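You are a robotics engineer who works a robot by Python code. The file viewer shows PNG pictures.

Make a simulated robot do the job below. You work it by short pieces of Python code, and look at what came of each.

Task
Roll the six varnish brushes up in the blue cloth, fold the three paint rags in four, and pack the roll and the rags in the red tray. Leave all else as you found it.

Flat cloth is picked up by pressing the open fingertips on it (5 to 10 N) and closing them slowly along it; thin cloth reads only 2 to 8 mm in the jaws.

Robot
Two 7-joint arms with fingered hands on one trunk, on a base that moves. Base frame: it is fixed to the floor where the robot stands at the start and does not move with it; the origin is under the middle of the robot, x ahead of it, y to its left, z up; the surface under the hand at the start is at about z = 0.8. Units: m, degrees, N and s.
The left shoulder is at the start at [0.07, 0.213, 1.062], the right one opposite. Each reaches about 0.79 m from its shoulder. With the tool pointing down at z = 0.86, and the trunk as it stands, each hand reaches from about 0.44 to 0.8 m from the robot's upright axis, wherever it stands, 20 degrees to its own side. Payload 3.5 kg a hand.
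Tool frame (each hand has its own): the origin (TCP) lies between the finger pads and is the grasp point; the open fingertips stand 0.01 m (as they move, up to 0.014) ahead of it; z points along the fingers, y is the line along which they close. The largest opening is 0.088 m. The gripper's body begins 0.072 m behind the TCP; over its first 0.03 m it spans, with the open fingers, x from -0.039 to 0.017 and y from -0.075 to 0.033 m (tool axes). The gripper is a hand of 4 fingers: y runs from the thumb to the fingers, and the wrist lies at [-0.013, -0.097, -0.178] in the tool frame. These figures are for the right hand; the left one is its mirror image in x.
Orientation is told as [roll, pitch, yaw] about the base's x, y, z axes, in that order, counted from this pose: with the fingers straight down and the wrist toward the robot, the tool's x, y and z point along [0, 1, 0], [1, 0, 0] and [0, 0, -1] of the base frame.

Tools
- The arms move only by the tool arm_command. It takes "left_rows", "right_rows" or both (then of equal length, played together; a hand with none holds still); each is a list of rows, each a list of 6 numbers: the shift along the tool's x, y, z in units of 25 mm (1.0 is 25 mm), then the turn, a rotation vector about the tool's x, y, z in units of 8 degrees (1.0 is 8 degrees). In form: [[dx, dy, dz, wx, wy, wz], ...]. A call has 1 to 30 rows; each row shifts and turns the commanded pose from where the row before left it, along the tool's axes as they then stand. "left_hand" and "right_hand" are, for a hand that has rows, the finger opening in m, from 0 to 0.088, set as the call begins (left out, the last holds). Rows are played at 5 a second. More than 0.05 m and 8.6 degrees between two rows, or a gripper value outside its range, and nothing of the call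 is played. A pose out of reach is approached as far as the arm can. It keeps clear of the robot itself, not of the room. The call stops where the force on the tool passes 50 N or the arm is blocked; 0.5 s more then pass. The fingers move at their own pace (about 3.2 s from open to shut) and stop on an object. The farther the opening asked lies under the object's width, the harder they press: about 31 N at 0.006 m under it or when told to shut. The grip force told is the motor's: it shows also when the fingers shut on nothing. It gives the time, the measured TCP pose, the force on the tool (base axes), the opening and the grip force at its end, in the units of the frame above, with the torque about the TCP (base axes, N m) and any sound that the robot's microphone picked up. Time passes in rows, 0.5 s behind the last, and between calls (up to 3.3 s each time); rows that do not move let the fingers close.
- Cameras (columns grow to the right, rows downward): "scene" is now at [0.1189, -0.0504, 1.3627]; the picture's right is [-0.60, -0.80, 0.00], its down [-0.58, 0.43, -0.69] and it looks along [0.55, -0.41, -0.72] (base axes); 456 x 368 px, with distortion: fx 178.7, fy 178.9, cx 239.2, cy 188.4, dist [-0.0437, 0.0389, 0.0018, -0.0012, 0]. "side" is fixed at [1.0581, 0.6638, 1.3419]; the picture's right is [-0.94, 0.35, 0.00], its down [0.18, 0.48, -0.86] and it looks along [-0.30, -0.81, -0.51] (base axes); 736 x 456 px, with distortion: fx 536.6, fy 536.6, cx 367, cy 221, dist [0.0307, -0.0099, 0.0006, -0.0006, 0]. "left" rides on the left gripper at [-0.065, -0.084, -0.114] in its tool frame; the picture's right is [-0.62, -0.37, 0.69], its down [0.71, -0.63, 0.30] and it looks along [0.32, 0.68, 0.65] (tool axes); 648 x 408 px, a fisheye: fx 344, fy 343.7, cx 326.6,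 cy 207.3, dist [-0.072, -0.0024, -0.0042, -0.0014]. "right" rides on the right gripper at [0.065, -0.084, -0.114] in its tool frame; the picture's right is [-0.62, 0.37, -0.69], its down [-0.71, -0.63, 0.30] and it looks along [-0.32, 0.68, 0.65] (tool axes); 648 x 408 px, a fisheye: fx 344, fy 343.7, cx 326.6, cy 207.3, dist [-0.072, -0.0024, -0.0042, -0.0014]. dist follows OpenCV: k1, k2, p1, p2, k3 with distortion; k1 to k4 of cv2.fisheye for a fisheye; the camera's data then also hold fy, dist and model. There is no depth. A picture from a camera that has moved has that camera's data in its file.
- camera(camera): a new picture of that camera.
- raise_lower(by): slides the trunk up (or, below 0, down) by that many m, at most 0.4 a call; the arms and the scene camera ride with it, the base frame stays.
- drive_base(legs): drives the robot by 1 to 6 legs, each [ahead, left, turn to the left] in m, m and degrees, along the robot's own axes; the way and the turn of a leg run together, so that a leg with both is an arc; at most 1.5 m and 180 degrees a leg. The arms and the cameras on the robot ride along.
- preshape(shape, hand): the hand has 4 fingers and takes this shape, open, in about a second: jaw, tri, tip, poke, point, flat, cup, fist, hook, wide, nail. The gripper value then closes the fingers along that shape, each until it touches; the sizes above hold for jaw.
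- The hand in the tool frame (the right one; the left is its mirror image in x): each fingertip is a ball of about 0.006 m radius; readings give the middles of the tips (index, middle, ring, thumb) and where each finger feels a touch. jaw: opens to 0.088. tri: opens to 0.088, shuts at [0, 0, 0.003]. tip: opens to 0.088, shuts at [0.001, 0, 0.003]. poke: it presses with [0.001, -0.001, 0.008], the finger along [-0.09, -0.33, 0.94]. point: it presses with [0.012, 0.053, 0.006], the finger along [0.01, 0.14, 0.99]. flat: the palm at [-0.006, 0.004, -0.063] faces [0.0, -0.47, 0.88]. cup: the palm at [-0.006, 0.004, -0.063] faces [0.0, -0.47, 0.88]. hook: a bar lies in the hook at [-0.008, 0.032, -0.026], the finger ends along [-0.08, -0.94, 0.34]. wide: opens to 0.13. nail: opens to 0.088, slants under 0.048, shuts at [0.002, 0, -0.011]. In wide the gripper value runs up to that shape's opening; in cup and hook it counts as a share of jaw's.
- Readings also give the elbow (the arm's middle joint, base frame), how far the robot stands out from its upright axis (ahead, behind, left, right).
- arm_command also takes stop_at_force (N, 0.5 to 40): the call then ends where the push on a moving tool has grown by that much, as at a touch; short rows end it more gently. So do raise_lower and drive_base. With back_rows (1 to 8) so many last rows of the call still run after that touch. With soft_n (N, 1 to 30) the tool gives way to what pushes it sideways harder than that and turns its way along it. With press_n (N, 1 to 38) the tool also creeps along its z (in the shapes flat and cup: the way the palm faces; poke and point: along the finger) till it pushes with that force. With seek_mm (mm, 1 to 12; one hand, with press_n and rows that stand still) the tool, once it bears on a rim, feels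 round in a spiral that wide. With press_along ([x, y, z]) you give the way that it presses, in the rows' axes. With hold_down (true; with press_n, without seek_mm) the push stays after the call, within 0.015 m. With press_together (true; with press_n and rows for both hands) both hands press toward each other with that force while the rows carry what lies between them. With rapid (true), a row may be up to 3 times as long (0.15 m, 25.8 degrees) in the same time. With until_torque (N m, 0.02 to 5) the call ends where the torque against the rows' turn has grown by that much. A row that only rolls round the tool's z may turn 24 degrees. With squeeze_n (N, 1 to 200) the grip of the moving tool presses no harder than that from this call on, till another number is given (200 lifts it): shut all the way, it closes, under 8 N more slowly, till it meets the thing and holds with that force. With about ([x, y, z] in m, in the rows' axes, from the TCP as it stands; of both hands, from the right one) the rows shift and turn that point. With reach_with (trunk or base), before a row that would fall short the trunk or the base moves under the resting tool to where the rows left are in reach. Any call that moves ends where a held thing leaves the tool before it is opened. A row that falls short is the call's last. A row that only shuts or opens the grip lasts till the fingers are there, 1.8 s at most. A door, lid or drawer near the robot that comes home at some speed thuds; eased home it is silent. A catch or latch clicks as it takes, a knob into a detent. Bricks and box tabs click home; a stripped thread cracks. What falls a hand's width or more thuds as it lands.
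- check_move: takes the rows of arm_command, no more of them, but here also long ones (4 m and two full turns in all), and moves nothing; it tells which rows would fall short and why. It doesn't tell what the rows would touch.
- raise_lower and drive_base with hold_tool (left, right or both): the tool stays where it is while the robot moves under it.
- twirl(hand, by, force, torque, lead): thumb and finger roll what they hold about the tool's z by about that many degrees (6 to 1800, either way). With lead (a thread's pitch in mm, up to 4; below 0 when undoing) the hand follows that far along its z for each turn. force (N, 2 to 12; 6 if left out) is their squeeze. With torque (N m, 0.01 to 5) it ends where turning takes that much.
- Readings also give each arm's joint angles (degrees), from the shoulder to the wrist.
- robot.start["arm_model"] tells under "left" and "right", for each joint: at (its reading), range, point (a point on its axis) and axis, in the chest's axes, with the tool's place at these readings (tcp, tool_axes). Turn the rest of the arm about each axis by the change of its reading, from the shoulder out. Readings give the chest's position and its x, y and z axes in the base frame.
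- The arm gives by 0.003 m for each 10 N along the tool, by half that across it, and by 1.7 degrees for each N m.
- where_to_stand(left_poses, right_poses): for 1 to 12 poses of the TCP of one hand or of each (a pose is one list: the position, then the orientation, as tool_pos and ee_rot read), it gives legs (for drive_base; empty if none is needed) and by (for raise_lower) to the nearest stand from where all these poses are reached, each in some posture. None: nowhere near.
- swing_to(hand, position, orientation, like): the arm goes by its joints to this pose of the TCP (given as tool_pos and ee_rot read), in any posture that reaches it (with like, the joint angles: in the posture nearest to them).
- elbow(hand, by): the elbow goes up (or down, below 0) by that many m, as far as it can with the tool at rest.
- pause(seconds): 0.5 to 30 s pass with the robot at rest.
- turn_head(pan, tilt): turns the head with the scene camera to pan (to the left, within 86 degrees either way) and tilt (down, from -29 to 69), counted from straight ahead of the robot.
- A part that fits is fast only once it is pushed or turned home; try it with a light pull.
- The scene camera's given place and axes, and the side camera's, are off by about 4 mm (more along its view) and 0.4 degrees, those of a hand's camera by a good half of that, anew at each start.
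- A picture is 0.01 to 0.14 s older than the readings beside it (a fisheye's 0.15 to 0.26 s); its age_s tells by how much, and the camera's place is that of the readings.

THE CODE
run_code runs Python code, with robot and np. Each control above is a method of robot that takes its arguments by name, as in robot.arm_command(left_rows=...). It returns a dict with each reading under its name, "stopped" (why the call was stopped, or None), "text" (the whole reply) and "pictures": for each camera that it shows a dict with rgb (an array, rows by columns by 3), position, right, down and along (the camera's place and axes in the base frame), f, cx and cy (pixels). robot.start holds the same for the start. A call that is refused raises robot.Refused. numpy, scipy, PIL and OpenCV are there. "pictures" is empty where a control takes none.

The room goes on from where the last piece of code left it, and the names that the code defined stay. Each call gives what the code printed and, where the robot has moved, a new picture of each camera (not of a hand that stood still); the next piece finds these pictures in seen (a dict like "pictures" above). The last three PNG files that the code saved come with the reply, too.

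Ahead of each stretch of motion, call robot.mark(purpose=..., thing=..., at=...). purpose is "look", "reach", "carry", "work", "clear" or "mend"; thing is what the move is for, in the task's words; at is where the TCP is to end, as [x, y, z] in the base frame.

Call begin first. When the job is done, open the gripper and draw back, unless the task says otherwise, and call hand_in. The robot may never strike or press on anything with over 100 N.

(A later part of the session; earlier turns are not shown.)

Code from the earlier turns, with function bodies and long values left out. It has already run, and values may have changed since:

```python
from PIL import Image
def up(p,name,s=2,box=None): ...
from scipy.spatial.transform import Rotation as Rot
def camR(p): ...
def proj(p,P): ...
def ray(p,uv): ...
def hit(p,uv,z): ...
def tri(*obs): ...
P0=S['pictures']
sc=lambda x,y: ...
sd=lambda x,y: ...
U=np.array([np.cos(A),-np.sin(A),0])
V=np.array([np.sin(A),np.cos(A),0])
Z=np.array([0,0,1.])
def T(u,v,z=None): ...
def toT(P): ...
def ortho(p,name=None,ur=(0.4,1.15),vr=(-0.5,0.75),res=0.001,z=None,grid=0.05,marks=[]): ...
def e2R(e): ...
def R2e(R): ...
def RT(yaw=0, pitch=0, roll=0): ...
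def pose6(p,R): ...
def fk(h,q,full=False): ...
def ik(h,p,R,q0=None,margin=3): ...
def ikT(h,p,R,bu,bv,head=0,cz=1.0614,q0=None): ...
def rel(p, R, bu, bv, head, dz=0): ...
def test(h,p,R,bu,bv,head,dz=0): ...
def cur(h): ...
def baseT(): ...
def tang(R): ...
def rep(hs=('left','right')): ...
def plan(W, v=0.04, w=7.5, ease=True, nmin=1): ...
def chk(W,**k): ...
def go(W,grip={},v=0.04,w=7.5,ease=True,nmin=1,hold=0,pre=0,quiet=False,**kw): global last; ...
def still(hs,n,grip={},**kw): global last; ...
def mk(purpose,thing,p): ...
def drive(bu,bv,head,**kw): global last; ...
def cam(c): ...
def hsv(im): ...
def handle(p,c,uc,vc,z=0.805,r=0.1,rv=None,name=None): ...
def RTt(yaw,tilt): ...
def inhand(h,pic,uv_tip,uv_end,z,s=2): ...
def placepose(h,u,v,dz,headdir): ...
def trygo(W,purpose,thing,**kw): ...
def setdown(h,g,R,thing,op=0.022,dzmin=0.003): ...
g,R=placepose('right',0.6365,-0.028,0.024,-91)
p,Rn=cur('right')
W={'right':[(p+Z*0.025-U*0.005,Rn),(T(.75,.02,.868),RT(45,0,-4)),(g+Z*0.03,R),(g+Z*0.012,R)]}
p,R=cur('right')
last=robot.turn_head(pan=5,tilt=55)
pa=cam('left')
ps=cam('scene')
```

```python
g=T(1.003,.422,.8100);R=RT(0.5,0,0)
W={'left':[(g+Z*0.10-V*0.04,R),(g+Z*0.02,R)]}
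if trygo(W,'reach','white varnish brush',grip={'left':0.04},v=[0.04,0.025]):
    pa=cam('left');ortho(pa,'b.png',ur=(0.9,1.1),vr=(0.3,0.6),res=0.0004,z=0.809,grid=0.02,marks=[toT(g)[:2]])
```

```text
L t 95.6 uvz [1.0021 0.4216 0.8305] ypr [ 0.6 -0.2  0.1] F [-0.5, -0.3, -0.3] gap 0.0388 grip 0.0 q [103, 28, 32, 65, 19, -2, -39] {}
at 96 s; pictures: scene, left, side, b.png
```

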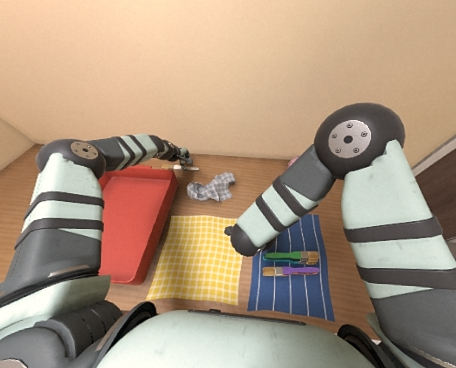

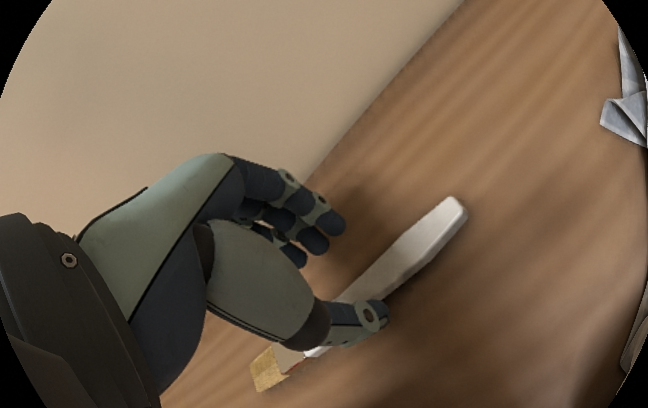

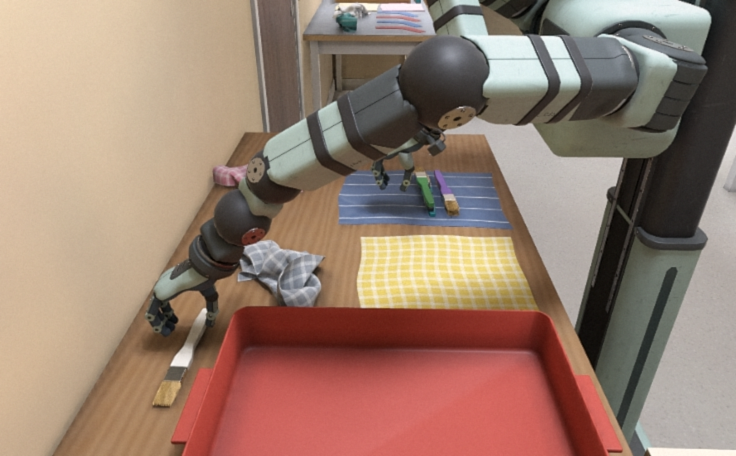

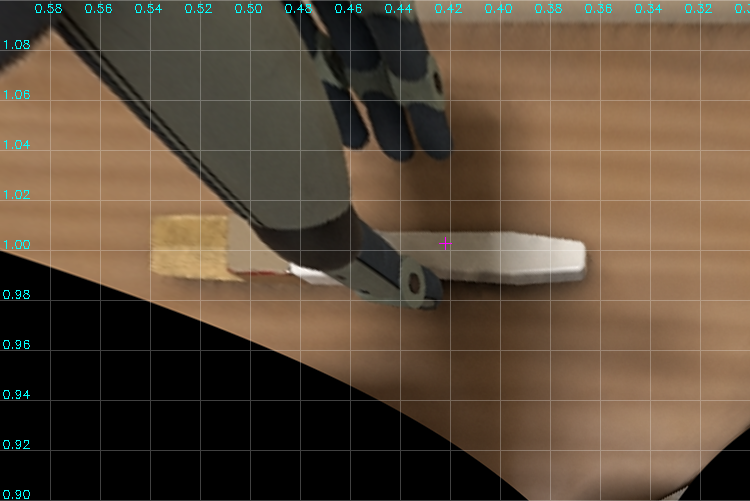

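```python
g=T(1.001,.424,.803);R=RT(0.5,0,0)
go({'left':[(g,R)]},v=0.004,stop_at_force=2.5,ease=False)
still(['left'],5,grip={'left':0.0},squeeze_n=10)
pa=cam('left');up(pa,'a.png',2)
```

```text
STOPPED: stopped in row 7 (left hand): the force on the tool changed by as much as was asked; the commanded pose now lies on the row's line, as far along as the tool got
L t 97.7 uvz [1.0018 0.4237 0.8079] ypr [0.5 0.1 0.1] F [-0.4, -0.8, 0.7] gap 0.04 grip 0.2 q [100, 28, 32, 63, 17, -2, -39] {'left_touch': [None, None, None, [-0.0032, -0.0302, 0.0102]]}
L t 100.5 uvz [1.0016 0.4241 0.8082] ypr [0.5 0.2 0.1] F [-0.7, -0.1, 1.0] gap 0.0108 grip 9.9 q [100, 28, 32, 63, 17, -2, -39] {'left_touch': [[-0.0061, 0.0069, 0.0026], [0.0099, 0.0045, 0.003], [0.0222, 0.003, -0.0004], [-0.0012, -0.0114, 0.0035]]}
at 100 s; pictures: scene, left, side, a.png
```

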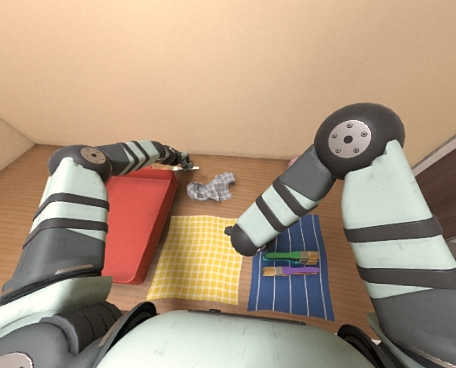

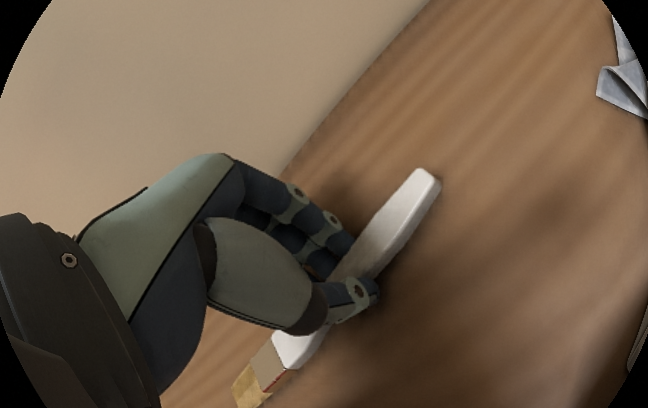

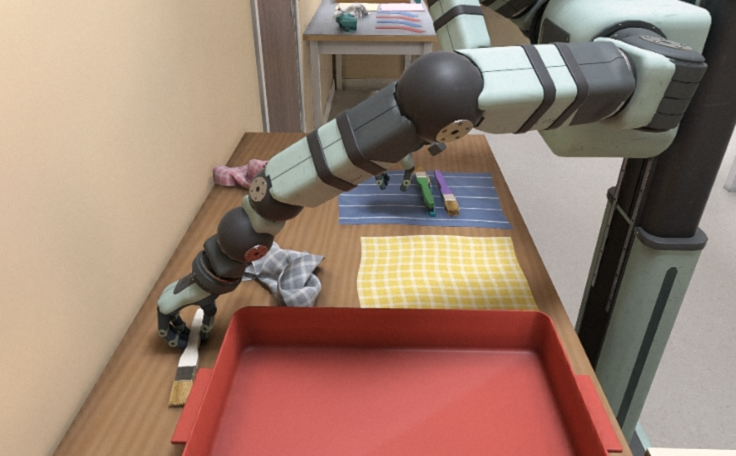

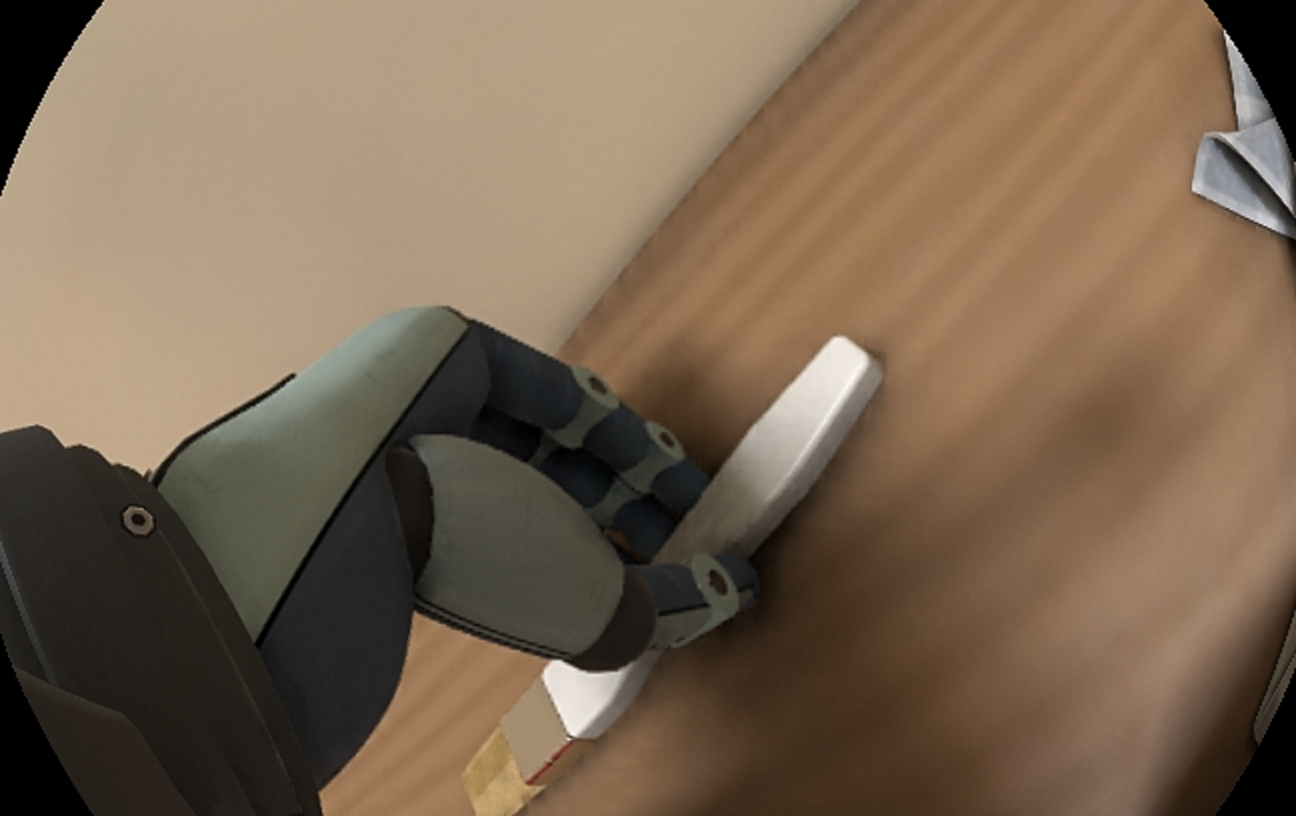

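```python
inhand('left',pa,(472,812),(856,346),0.808)
gw,Rw=placepose('left',0.601,-0.028,0.024,93.5);print(toT(gw),tang(Rw))
p,Rn=cur('left')
mk('carry','white varnish brush',gw)
go({'left':[(p+Z*0.04+U*0.005,Rn),(p+Z*0.105-V*0.10-U*0.01,Rn)]},v=[0.02,0.035])
drive(0.16,-0.03,0);rep()
gr=T(0.53,-0.25,0.87)
W={'left':[(T(.66,.05,.89),Rw),(gw+Z*0.035,Rw),(gw+Z*0.012,Rw)],'right':[(T(.535,-.2,.875),RT(0)),(gr,RT(5)),(gr,RT(5))]}
if trygo(W,'carry','white varnish brush',v=[0.04,0.03,0.012]):
    pa=cam('left');ortho(pa,'a.png',ur=(0.52,0.72),vr=(-0.16,0.12),res=0.0003,z=0.808+0.024+0.012,grid=0.02)
    ortho(pa,'b.png',ur=(0.52,0.72),vr=(-0.16,0.12),res=0.0003,z=0.821,grid=0.02)
    up(cam('side'),'c.png',6,(380,150,500,235))
```

```text
centre [0.9925 0.4538 0.808 ] len 0.1740462264194477 dir 98.15104391959775
[ 0.6076 -0.0583  0.8322] [-4.151  0.2    0.1  ]
L t 102.1 uvz [0.9916 0.3238 0.9136] ypr [0.6 0.2 0.1] F [0.1, -0.5, -0.5] gap 0.0108 grip 10.1 q [116, 21, 36, 78, 32, 0, -27] {'left_touch': [[-0.0048, 0.0063, 0.0028], [0.0075, 0.0046, 0.0036], [0.0218, 0.0028, 0.0014], [-0.0001, -0.0103, 0.0031]]}
base [ 0.1582 -0.0257 -0.5   ] None chest z 1.1509
L t 104.2 uvz [0.8143 0.1726 0.9146] ypr [0.2 0.3 0.1] F [-0.3, -0.3, -0.6] gap 0.011 grip 10.4 q [116, 21, 36, 78, 32, 0, -27] {'left_touch': [[-0.0051, 0.0064, 0.0027], [0.0083, 0.0048, 0.0025], [0.0223, 0.003, 0.0014], [0.0002, -0.0107, 0.0035]]}
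R t 104.2 uvz [ 0.5321 -0.0804  0.8748] ypr [-17.6  -0.   -3.1] F [-0.1, 0.4, -0.2] gap 0.0248 grip 0.1 q [124, -15, 53, 129, 70, 14, 63] {}
NOT MOVED: right hand would fall short: row 5, 6, 7 (row 5: joint 4 at its end (1 is at the shoulder); short by 0.011 m and 2.0 degrees; the last pose is in reach with the trunk moved by 0.05 m; with reach_with the robot looks for a place from which the rows are in reach)
left fingertips at the last pose, as now bent (base frame): [[0.552, -0.285, 0.84], [0.557, -0.272, 0.84], [0.562, -0.259, 0.843], [0.531, -0.27, 0.84]]
right fingertips at the last pose, as now bent (base frame): [[0.422, -0.428, 0.866], [0.418, -0.441, 0.867], [0.414, -0.455, 0.87], [0.383, -0.422, 0.867]]
at 104 s; pictures: scene, right, left, side
```

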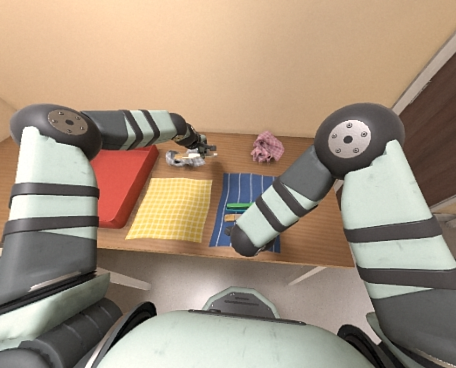

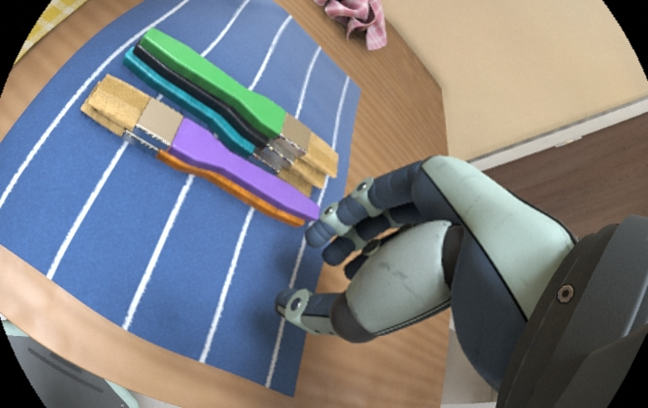

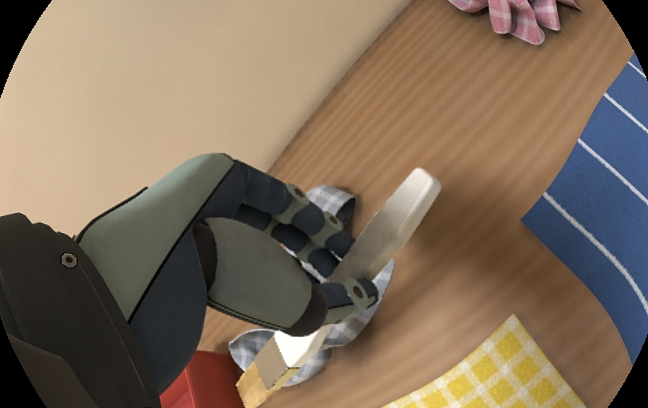

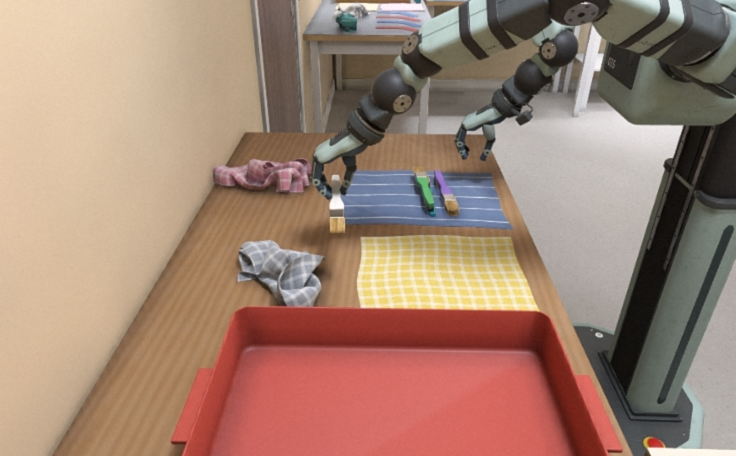

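```python
gr=T(0.565,-0.25,0.855)
W={'left':[(T(.66,.05,.89),Rw),(gw+Z*0.035,Rw),(gw+Z*0.012,Rw)],'right':[(T(.57,-.2,.865),RT(5)),(gr,RT(15)),(gr,RT(15))]}
if trygo(W,'carry','white varnish brush',v=[0.04,0.03,0.012]):
    pa=cam('left');ortho(pa,'a.png',ur=(0.52,0.72),vr=(-0.16,0.12),res=0.0003,z=0.808+0.024+0.012,grid=0.02)
    ortho(pa,'b.png',ur=(0.52,0.72),vr=(-0.16,0.12),res=0.0003,z=0.821,grid=0.02)
    up(cam('right'),'c.png',2)
```

```text
L t 107.5 uvz [ 0.6086 -0.0571  0.8435] ypr [-4.3 -0.   0.1] F [-0.3, -0.7, -0.6] gap 0.0084 grip 10.0 q [114, -10, 50, 108, 55, 25, 22] {'left_touch': [[-0.0064, 0.0063, 0.0029], [0.0091, 0.0051, 0.0027], [0.0225, 0.004, 0.0016], [0.0005, -0.0113, 0.0032]]}
R t 107.5 uvz [ 0.5654 -0.2507  0.8549] ypr [14.9 -0.1  0.1] F [0.0, 0.6, -0.3] gap 0.0248 grip 0.1 q [127, 55, 25, 136, 24, 35, -50] {}
at 108 s; pictures: scene, right, left, side, a.png, b.png, c.png
```

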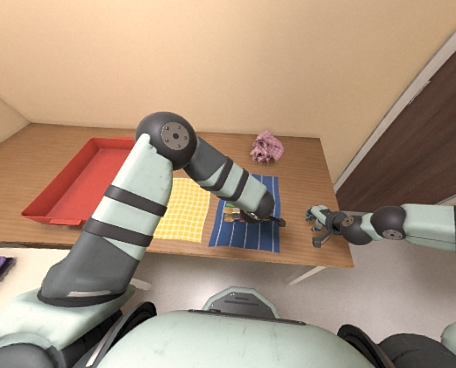

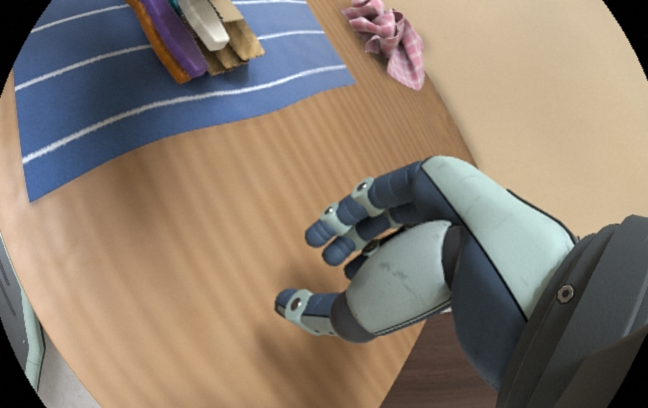

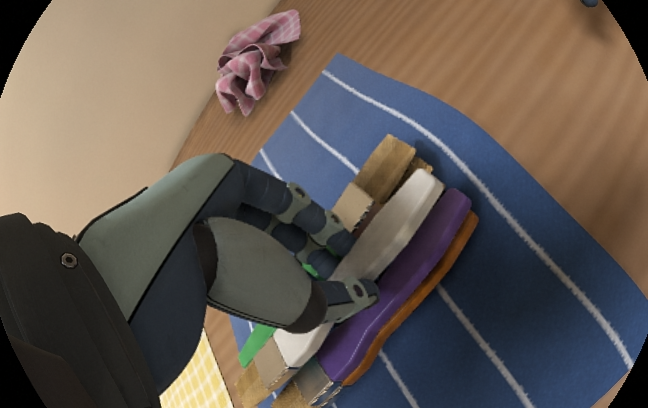

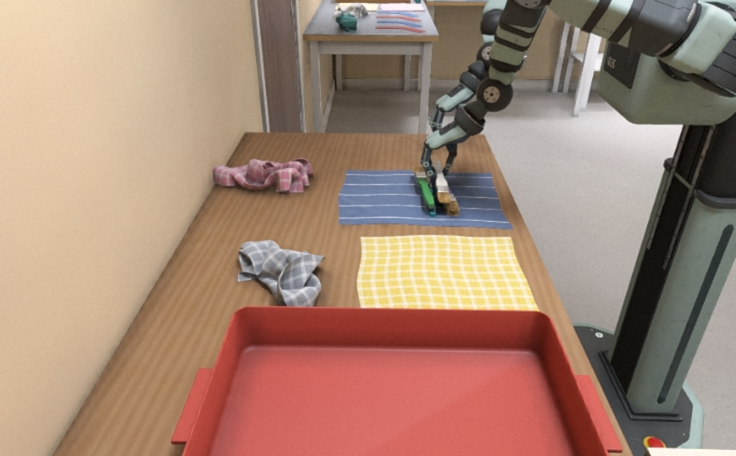

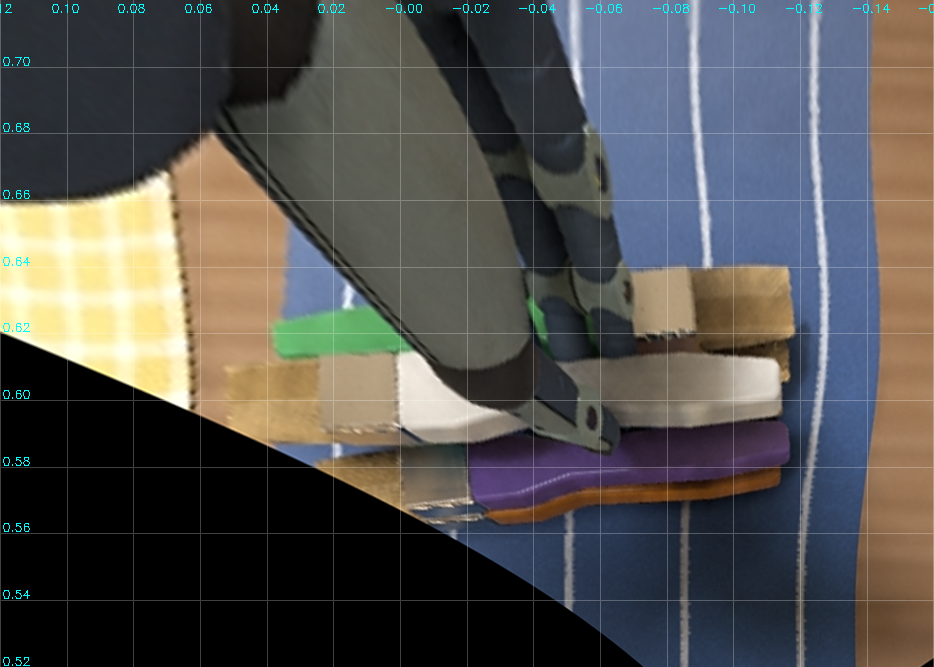

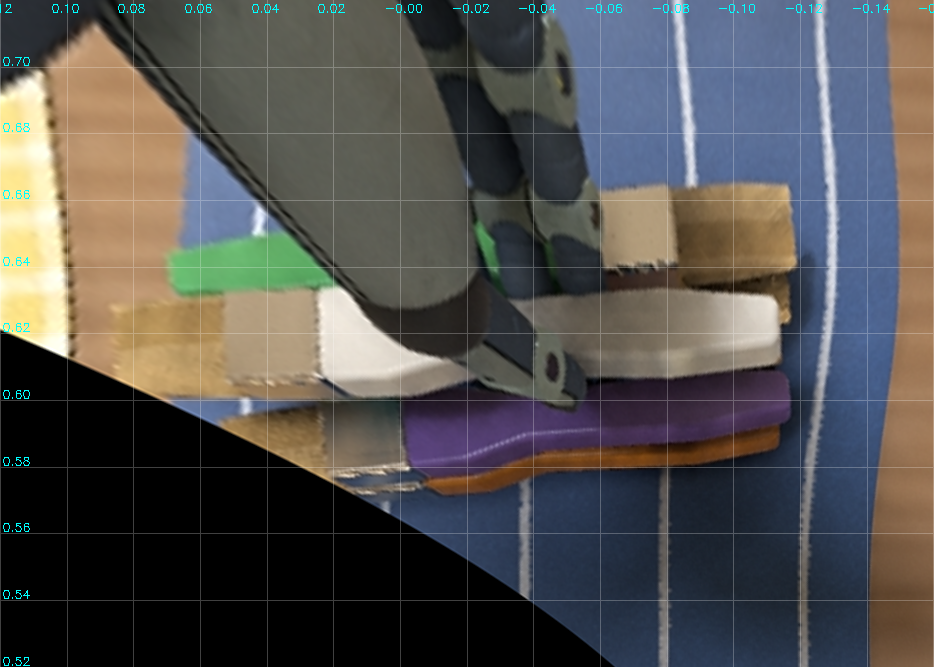

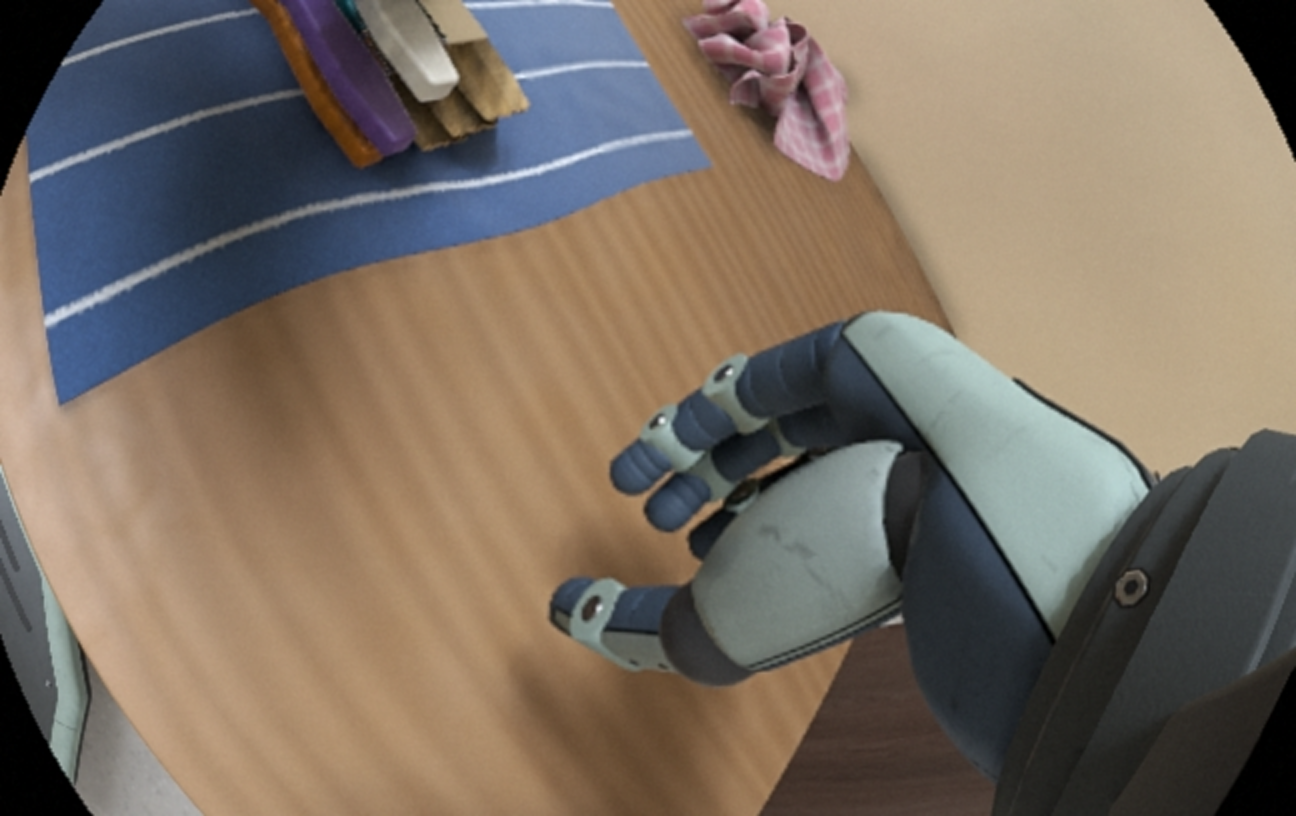

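```python
R=Rot.from_euler('z',2.5,degrees=True).as_matrix()@Rw
g=gw-U*0.007
go({'left':[(g+Z*0.005,R),(g-Z*0.003,R)]},v=[0.004,0.003],stop_at_force=1.5,ease=False)
p,R=cur('left')
mk('clear','white varnish brush',p+Z*0.03)
go({'left':[(p+Z*0.025,R)]},grip={'left':0.021},pre=3,v=0.0125,ease=False)
pa=cam('left');ortho(pa,'a.png',ur=(0.52,0.72),vr=(-0.16,0.12),res=0.0003,z=0.832,grid=0.02)
up(cam('right'),'c.png',4,(80,0,330,150))
up(cam('side'),'b.png',6,(380,130,500,235))
```

```text
STOPPED: stopped in row 6 (left hand): the force on the tool changed by as much as was asked; the commanded pose now lies on the row's line, as far along as the tool got
L t 109.6 uvz [ 0.6009 -0.0586  0.8294] ypr [-1.7  0.2  0.3] F [0.7, -0.5, 1.2] gap 0.0084 grip 9.7 q [112, -13, 49, 107, 58, 26, 27] {'left_touch': [[-0.0056, 0.0071, 0.003], [0.0097, 0.0049, 0.0032], [0.0225, 0.0022, 0.0009], [-0.0003, -0.0108, 0.0035]]}
L t 112.0 uvz [ 0.6006 -0.0584  0.8549] ypr [-1.7  0.3  0.2] F [-0.2, -0.6, -0.6] gap 0.021 grip 0.1 q [115, -11, 52, 110, 59, 23, 27] {}
at 112 s; pictures: scene, left, side, a.png, c.png, b.png
```

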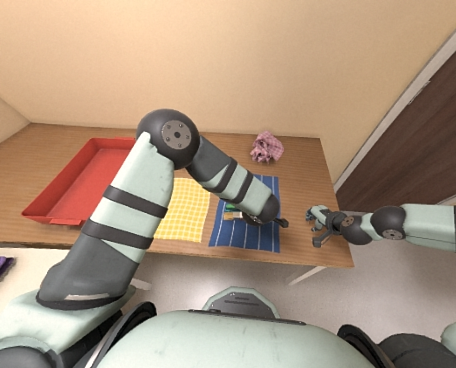

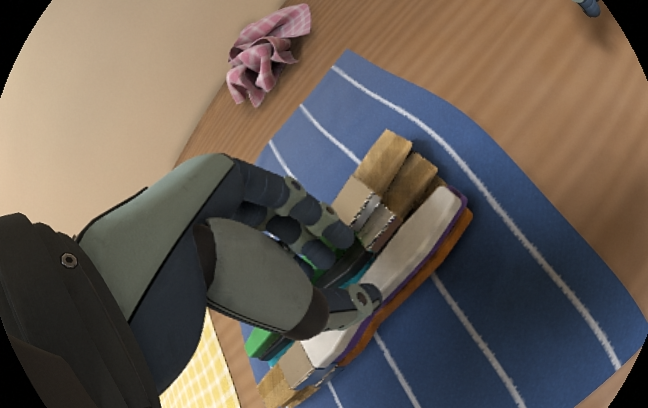

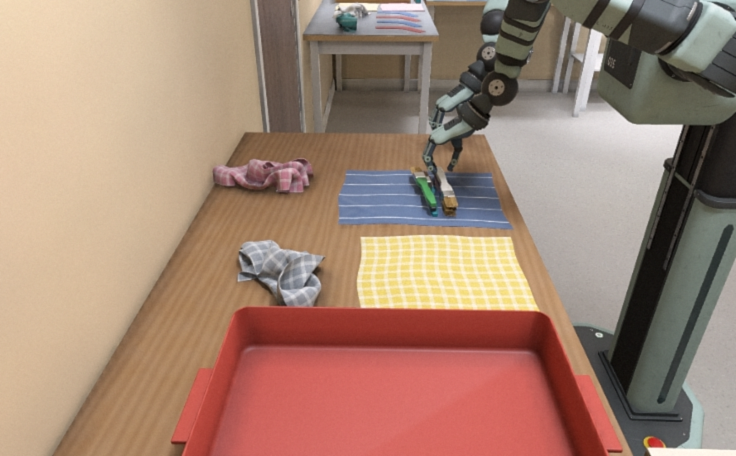

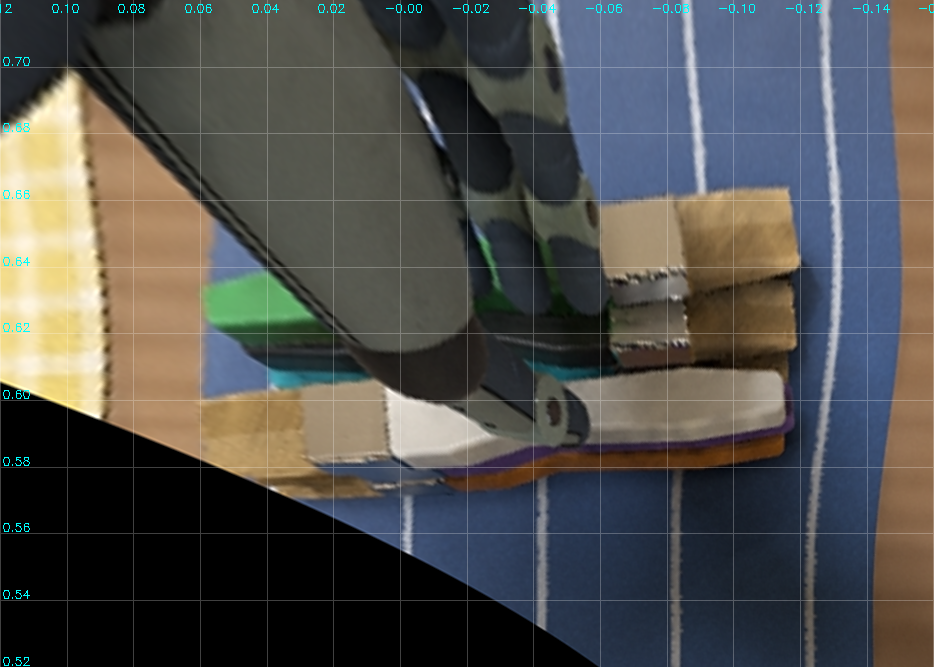

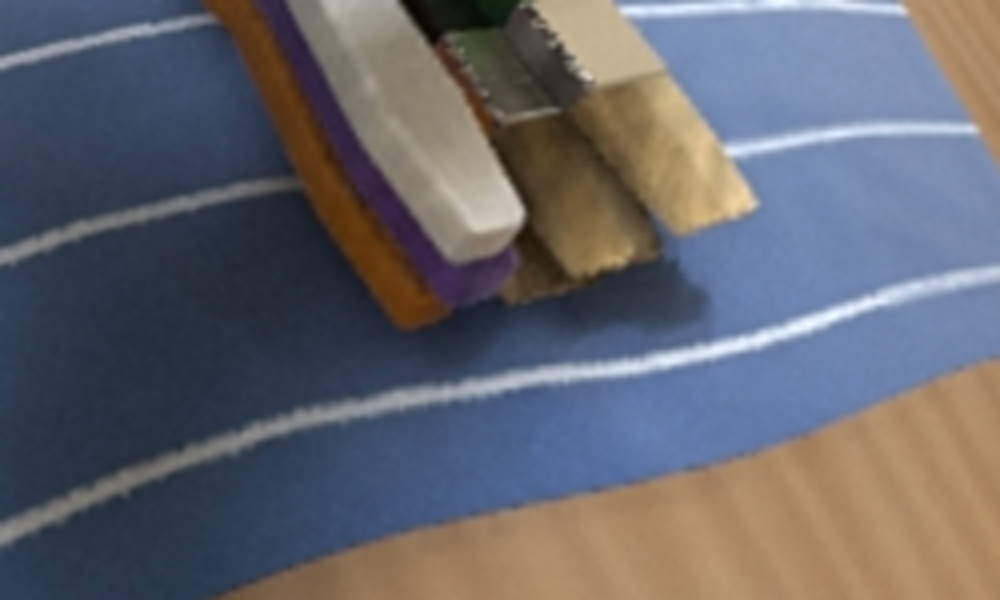

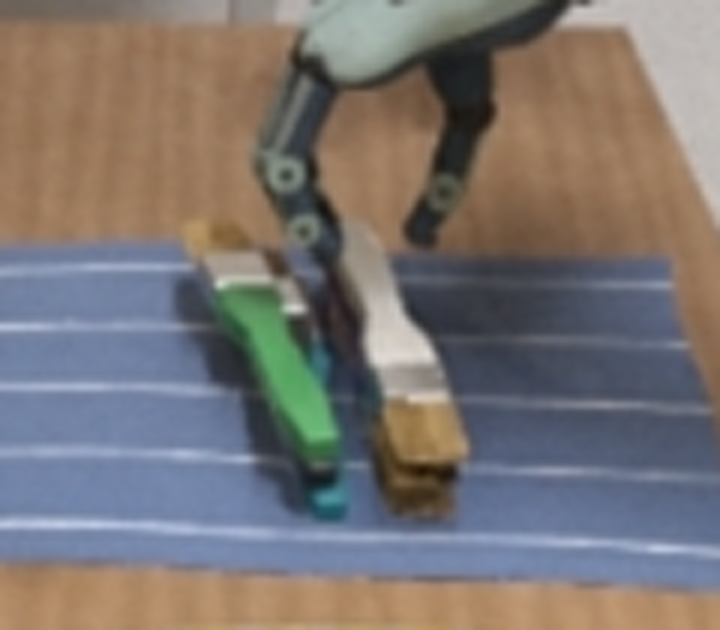

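```python
R=RT(2,12)
g=T(0.623,-0.045,0.8205)
mk('work','varnish brushes: gather into a bundle',g)
go({'left':[(g+Z*0.04,R)]},grip={'left':0.088},v=0.004,w=1.5,hold=1)
go({'left':[(g,R)]},v=0.006,stop_at_force=2.5)
up(cam('left'),'a.png',2)
up(cam('right'),'c.png',4,(80,0,330,150))
up(cam('side'),'b.png',6,(380,130,500,235))
```

```text
L t 114.1 uvz [ 0.6231 -0.0451  0.8605] ypr [ 1.9 12.   0.1] F [-0.4, -0.4, -0.2] gap 0.0816 grip 0.1 q [112, -14, 51, 110, 70, 34, 40] {}
L t 116.3 uvz [ 0.6228 -0.0454  0.8192] ypr [ 2.2 11.9 -0.1] F [-0.6, -0.5, 0.0] gap 0.0816 grip 0.1 q [106, -17, 46, 105, 68, 38, 40] {}
at 118 s; pictures: scene, left, side, a.png, c.png, b.png
```

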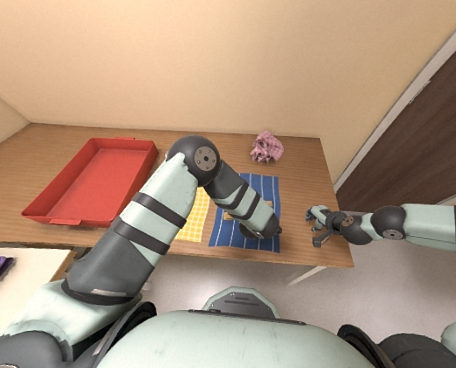

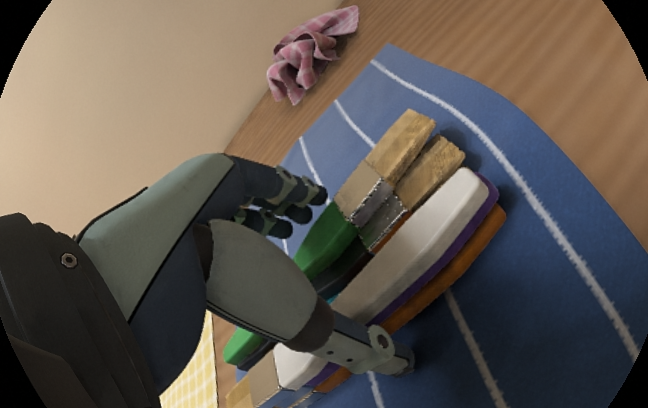

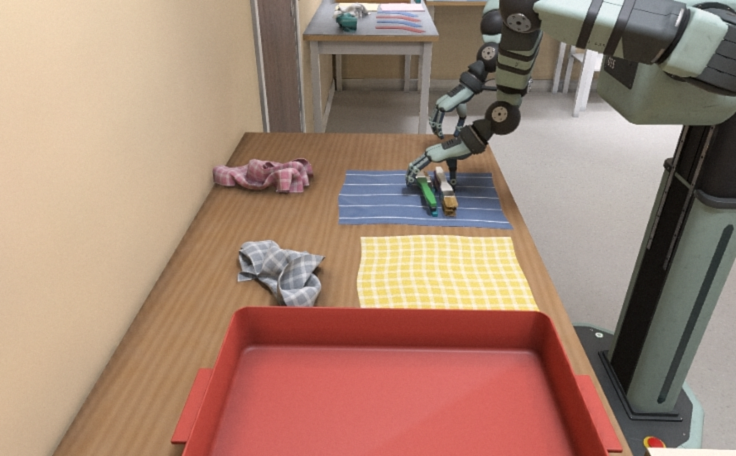

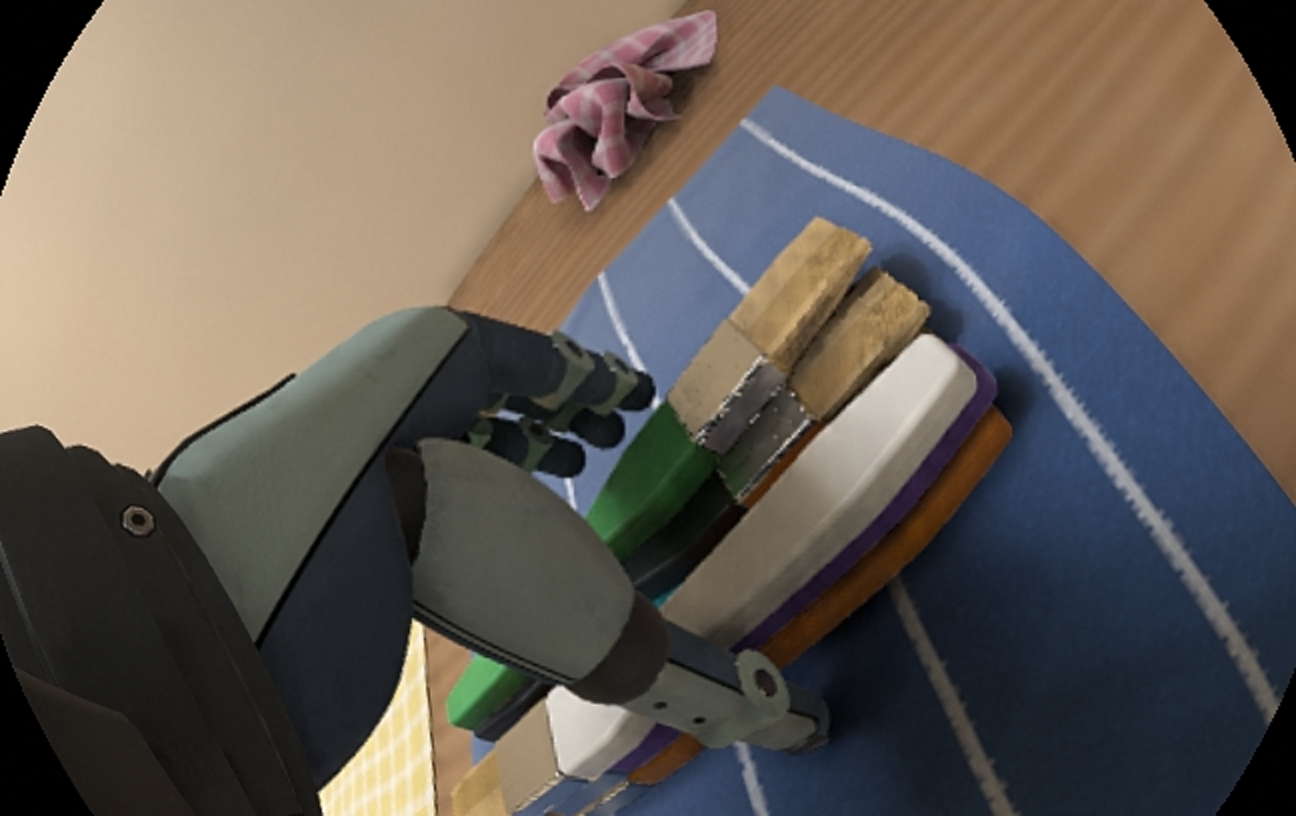

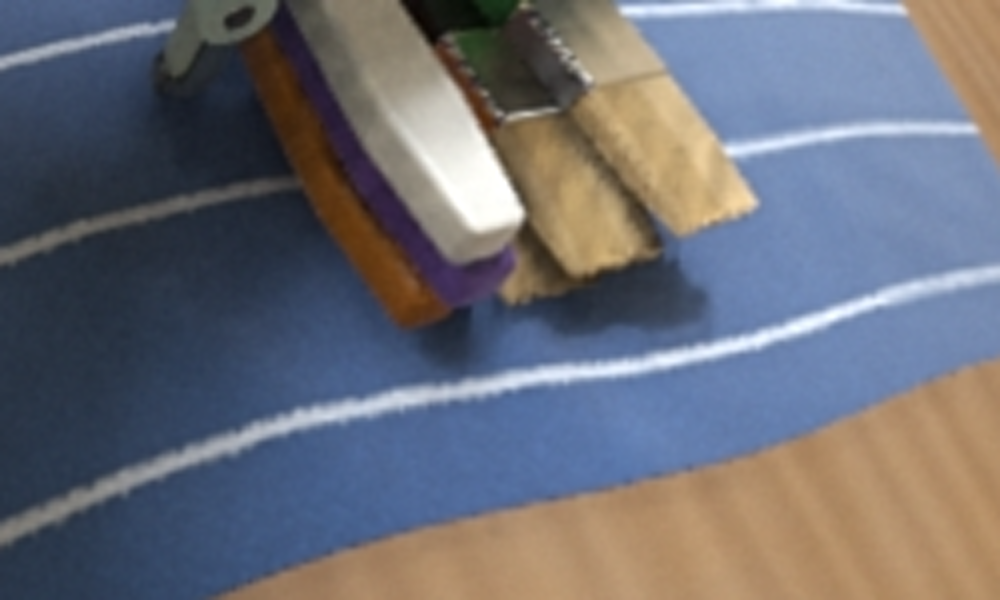

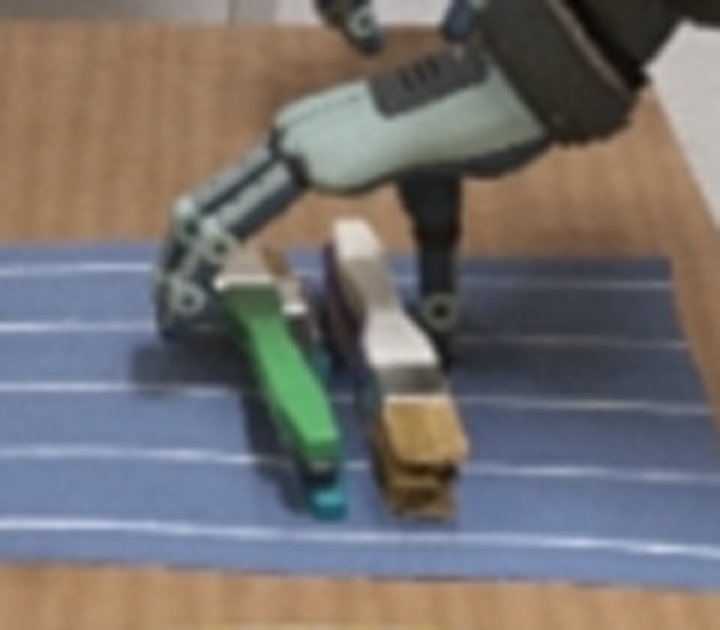

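```python
p,R=cur('left')
go({'left':[(p+U*0.003-Z*0.001,R)]},grip={'left':0.036},nmin=8,hold=4,squeeze_n=4)
print(last['left_fingertips'])
up(cam('left'),'a.png',2)
up(cam('right'),'c.png',4,(80,0,330,150))
up(cam('side'),'b.png',6,(380,130,500,235))
```

```text
L t 124.0 uvz [ 0.6256 -0.0449  0.8195] ypr [ 2.3 12.  -0.1] F [-1.7, 0.0, 2.5] gap 0.037 grip 0.1 q [106, -17, 46, 105, 68, 38, 39] {'left_touch': [[-0.005, 0.0209, 0.0045], [0.0078, 0.0207, 0.0051], None, [-0.0006, -0.0218, 0.0042]]}
[[-0.006, 0.0246, 0.0033], [0.0098, 0.024, 0.0028], [0.0222, 0.0254, 0.0008], [0.0, -0.0259, 0.0019]]
at 124 s; pictures: scene, left, side, a.png, c.png, b.png
```

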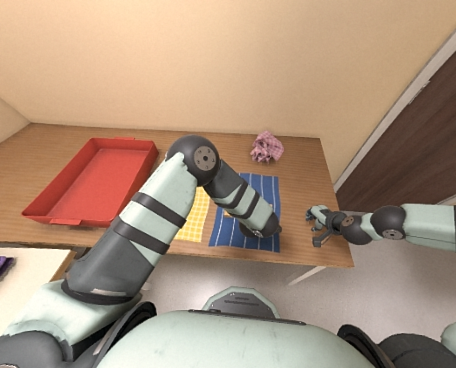

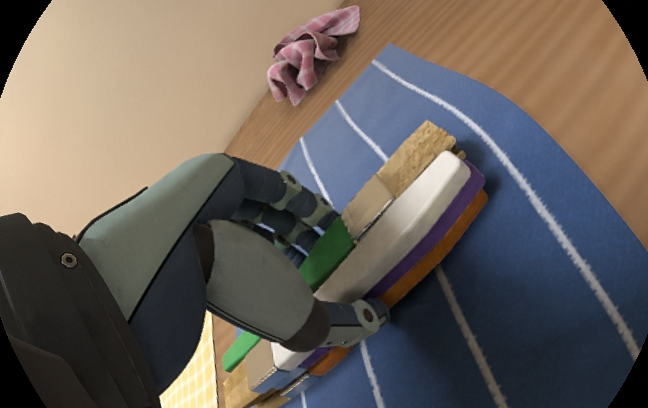

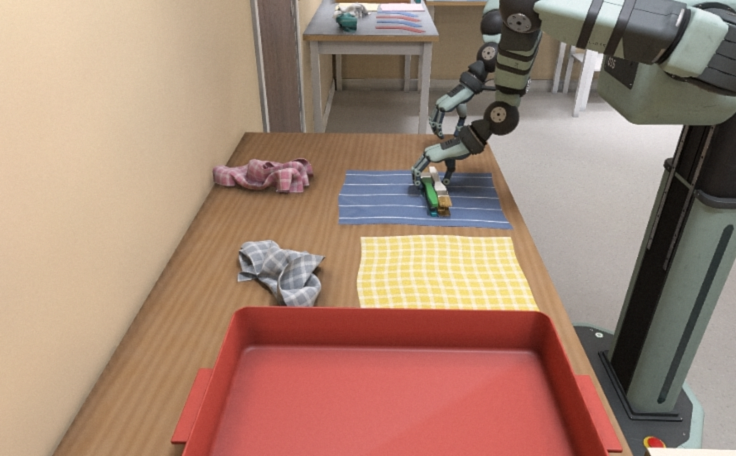

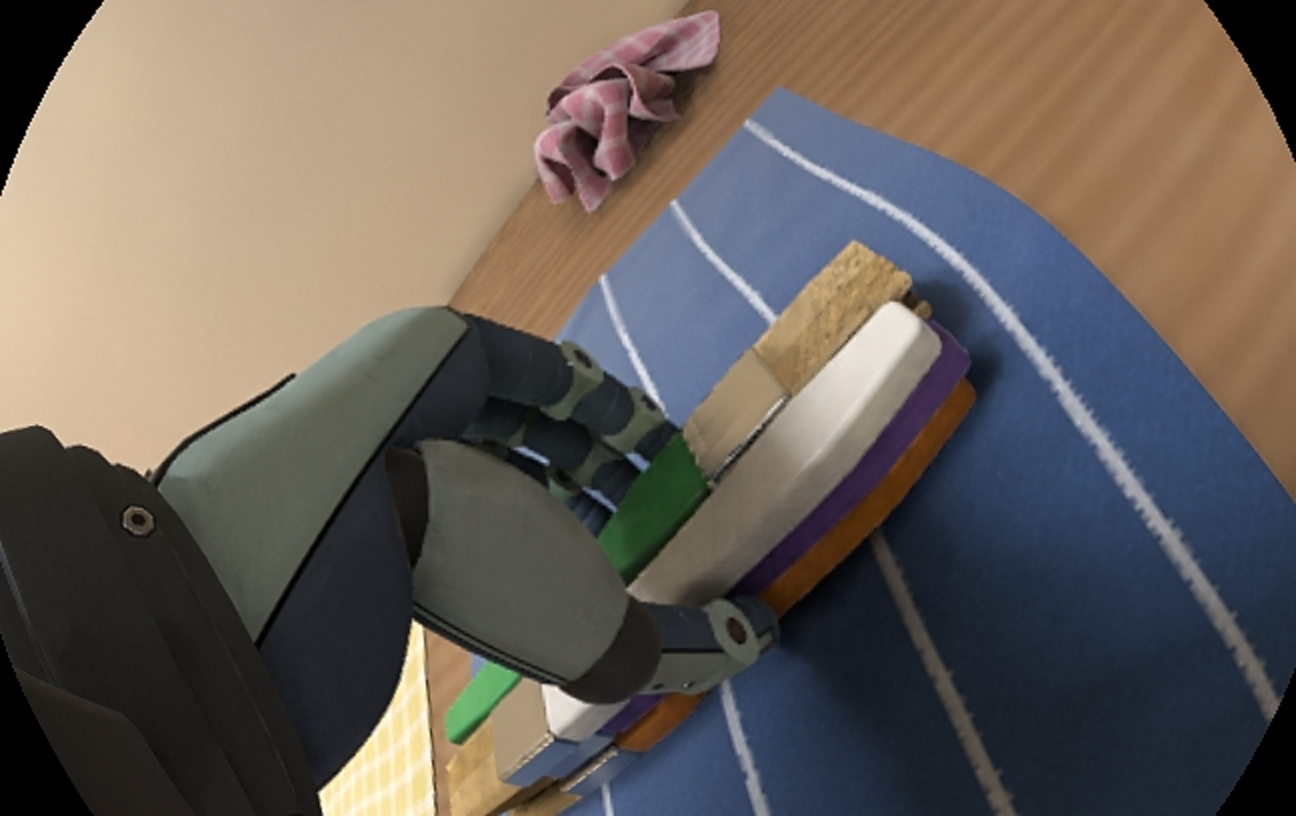

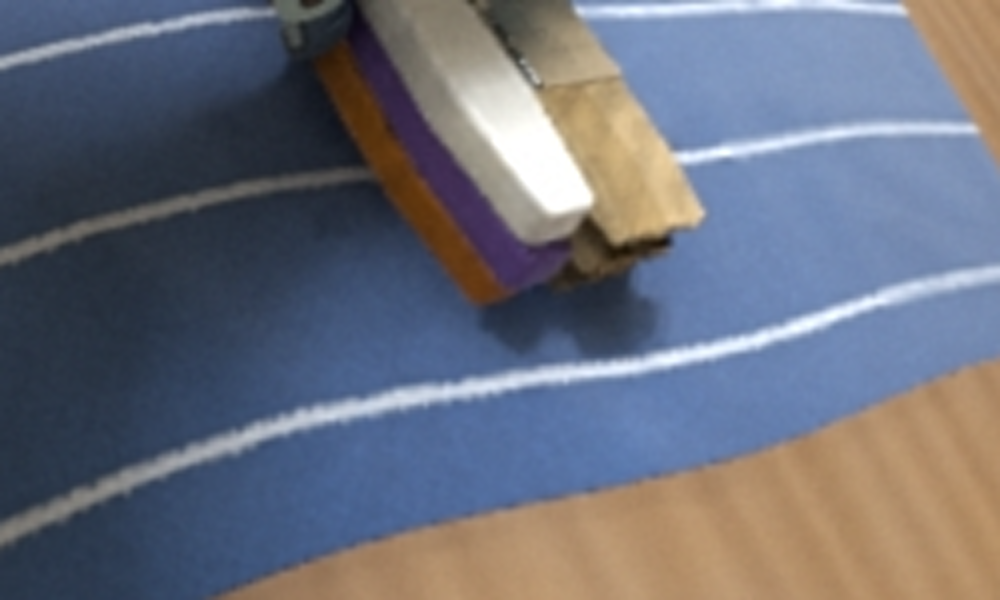

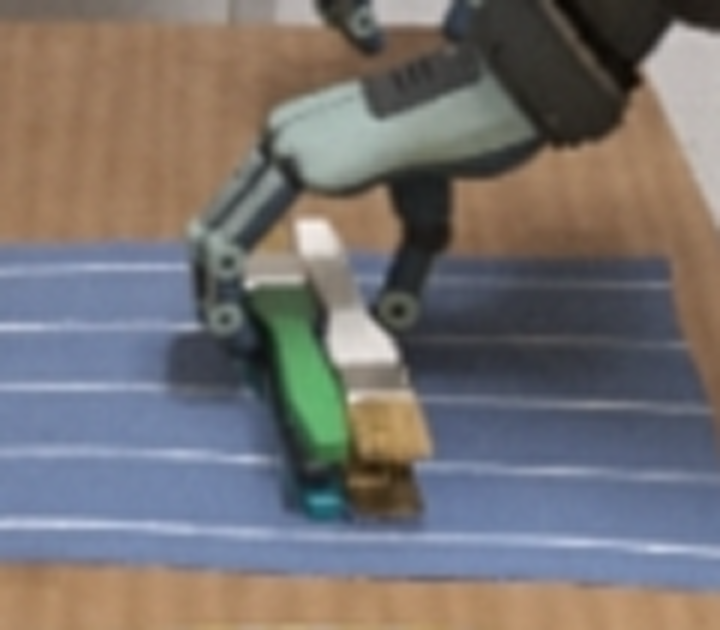

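```python
print(toT(hit(seen['right'] if 'right' in seen else cam('right'),(30,202),0.799)))
p,R=cur('left')
mk('clear','varnish brushes',p+Z*0.045)
go({'left':[(p+Z*0.045,R)]},grip={'left':0.06},pre=3,v=0.015,ease=False)
gl=T(0.50,0.070,0.811);gr=T(0.50,-0.113,0.811);Rl=RT(-6);Rr=RT(6)
W={'left':[(T(.56,.05,.865),RT(-3,5)),(gl+Z*0.014,Rl)],'right':[(T(.53,-.18,.845),RT(10)),(gr+Z*0.014,Rr)]}
if trygo(W,'reach','blue cloth: front edge',grip={'left':0.024,'right':0.024},v=0.02):
    a=ortho(cam('left'),None,ur=(0.44,0.68),vr=(-0.02,0.16),res=0.0004,z=0.7995,grid=0.02,marks=[toT(gl)[:2]])
    b=ortho(cam('right'),None,ur=(0.44,0.68),vr=(-0.2,-0.02),res=0.0004,z=0.7995,grid=0.02,marks=[toT(gr)[:2]])
    Image.fromarray(np.hstack([a,b])).save('a.png')
```

```text
[ 0.4756 -0.1499  0.799 ]
L t 126.5 uvz [ 0.6258 -0.0452  0.8641] ypr [ 2.3 12.  -0.1] F [-0.5, -0.3, 0.0] gap 0.0596 grip 0.0 q [113, -14, 51, 110, 70, 33, 39] {}
L t 129.7 uvz [0.5    0.0699 0.8244] ypr [-6.   0.1 -0.1] F [0.0, -0.4, -0.2] gap 0.0232 grip 0.1 q [111, -6, 40, 142, 68, 50, 50] {}
R t 129.7 uvz [ 0.5007 -0.1136  0.8253] ypr [ 6.  -0.1 -0.1] F [0.0, 0.4, -0.2] gap 0.0238 grip 0.0 q [115, -11, 39, 141, 61, 48, 49] {}
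at 130 s; pictures: scene, right, left, side, a.png
```

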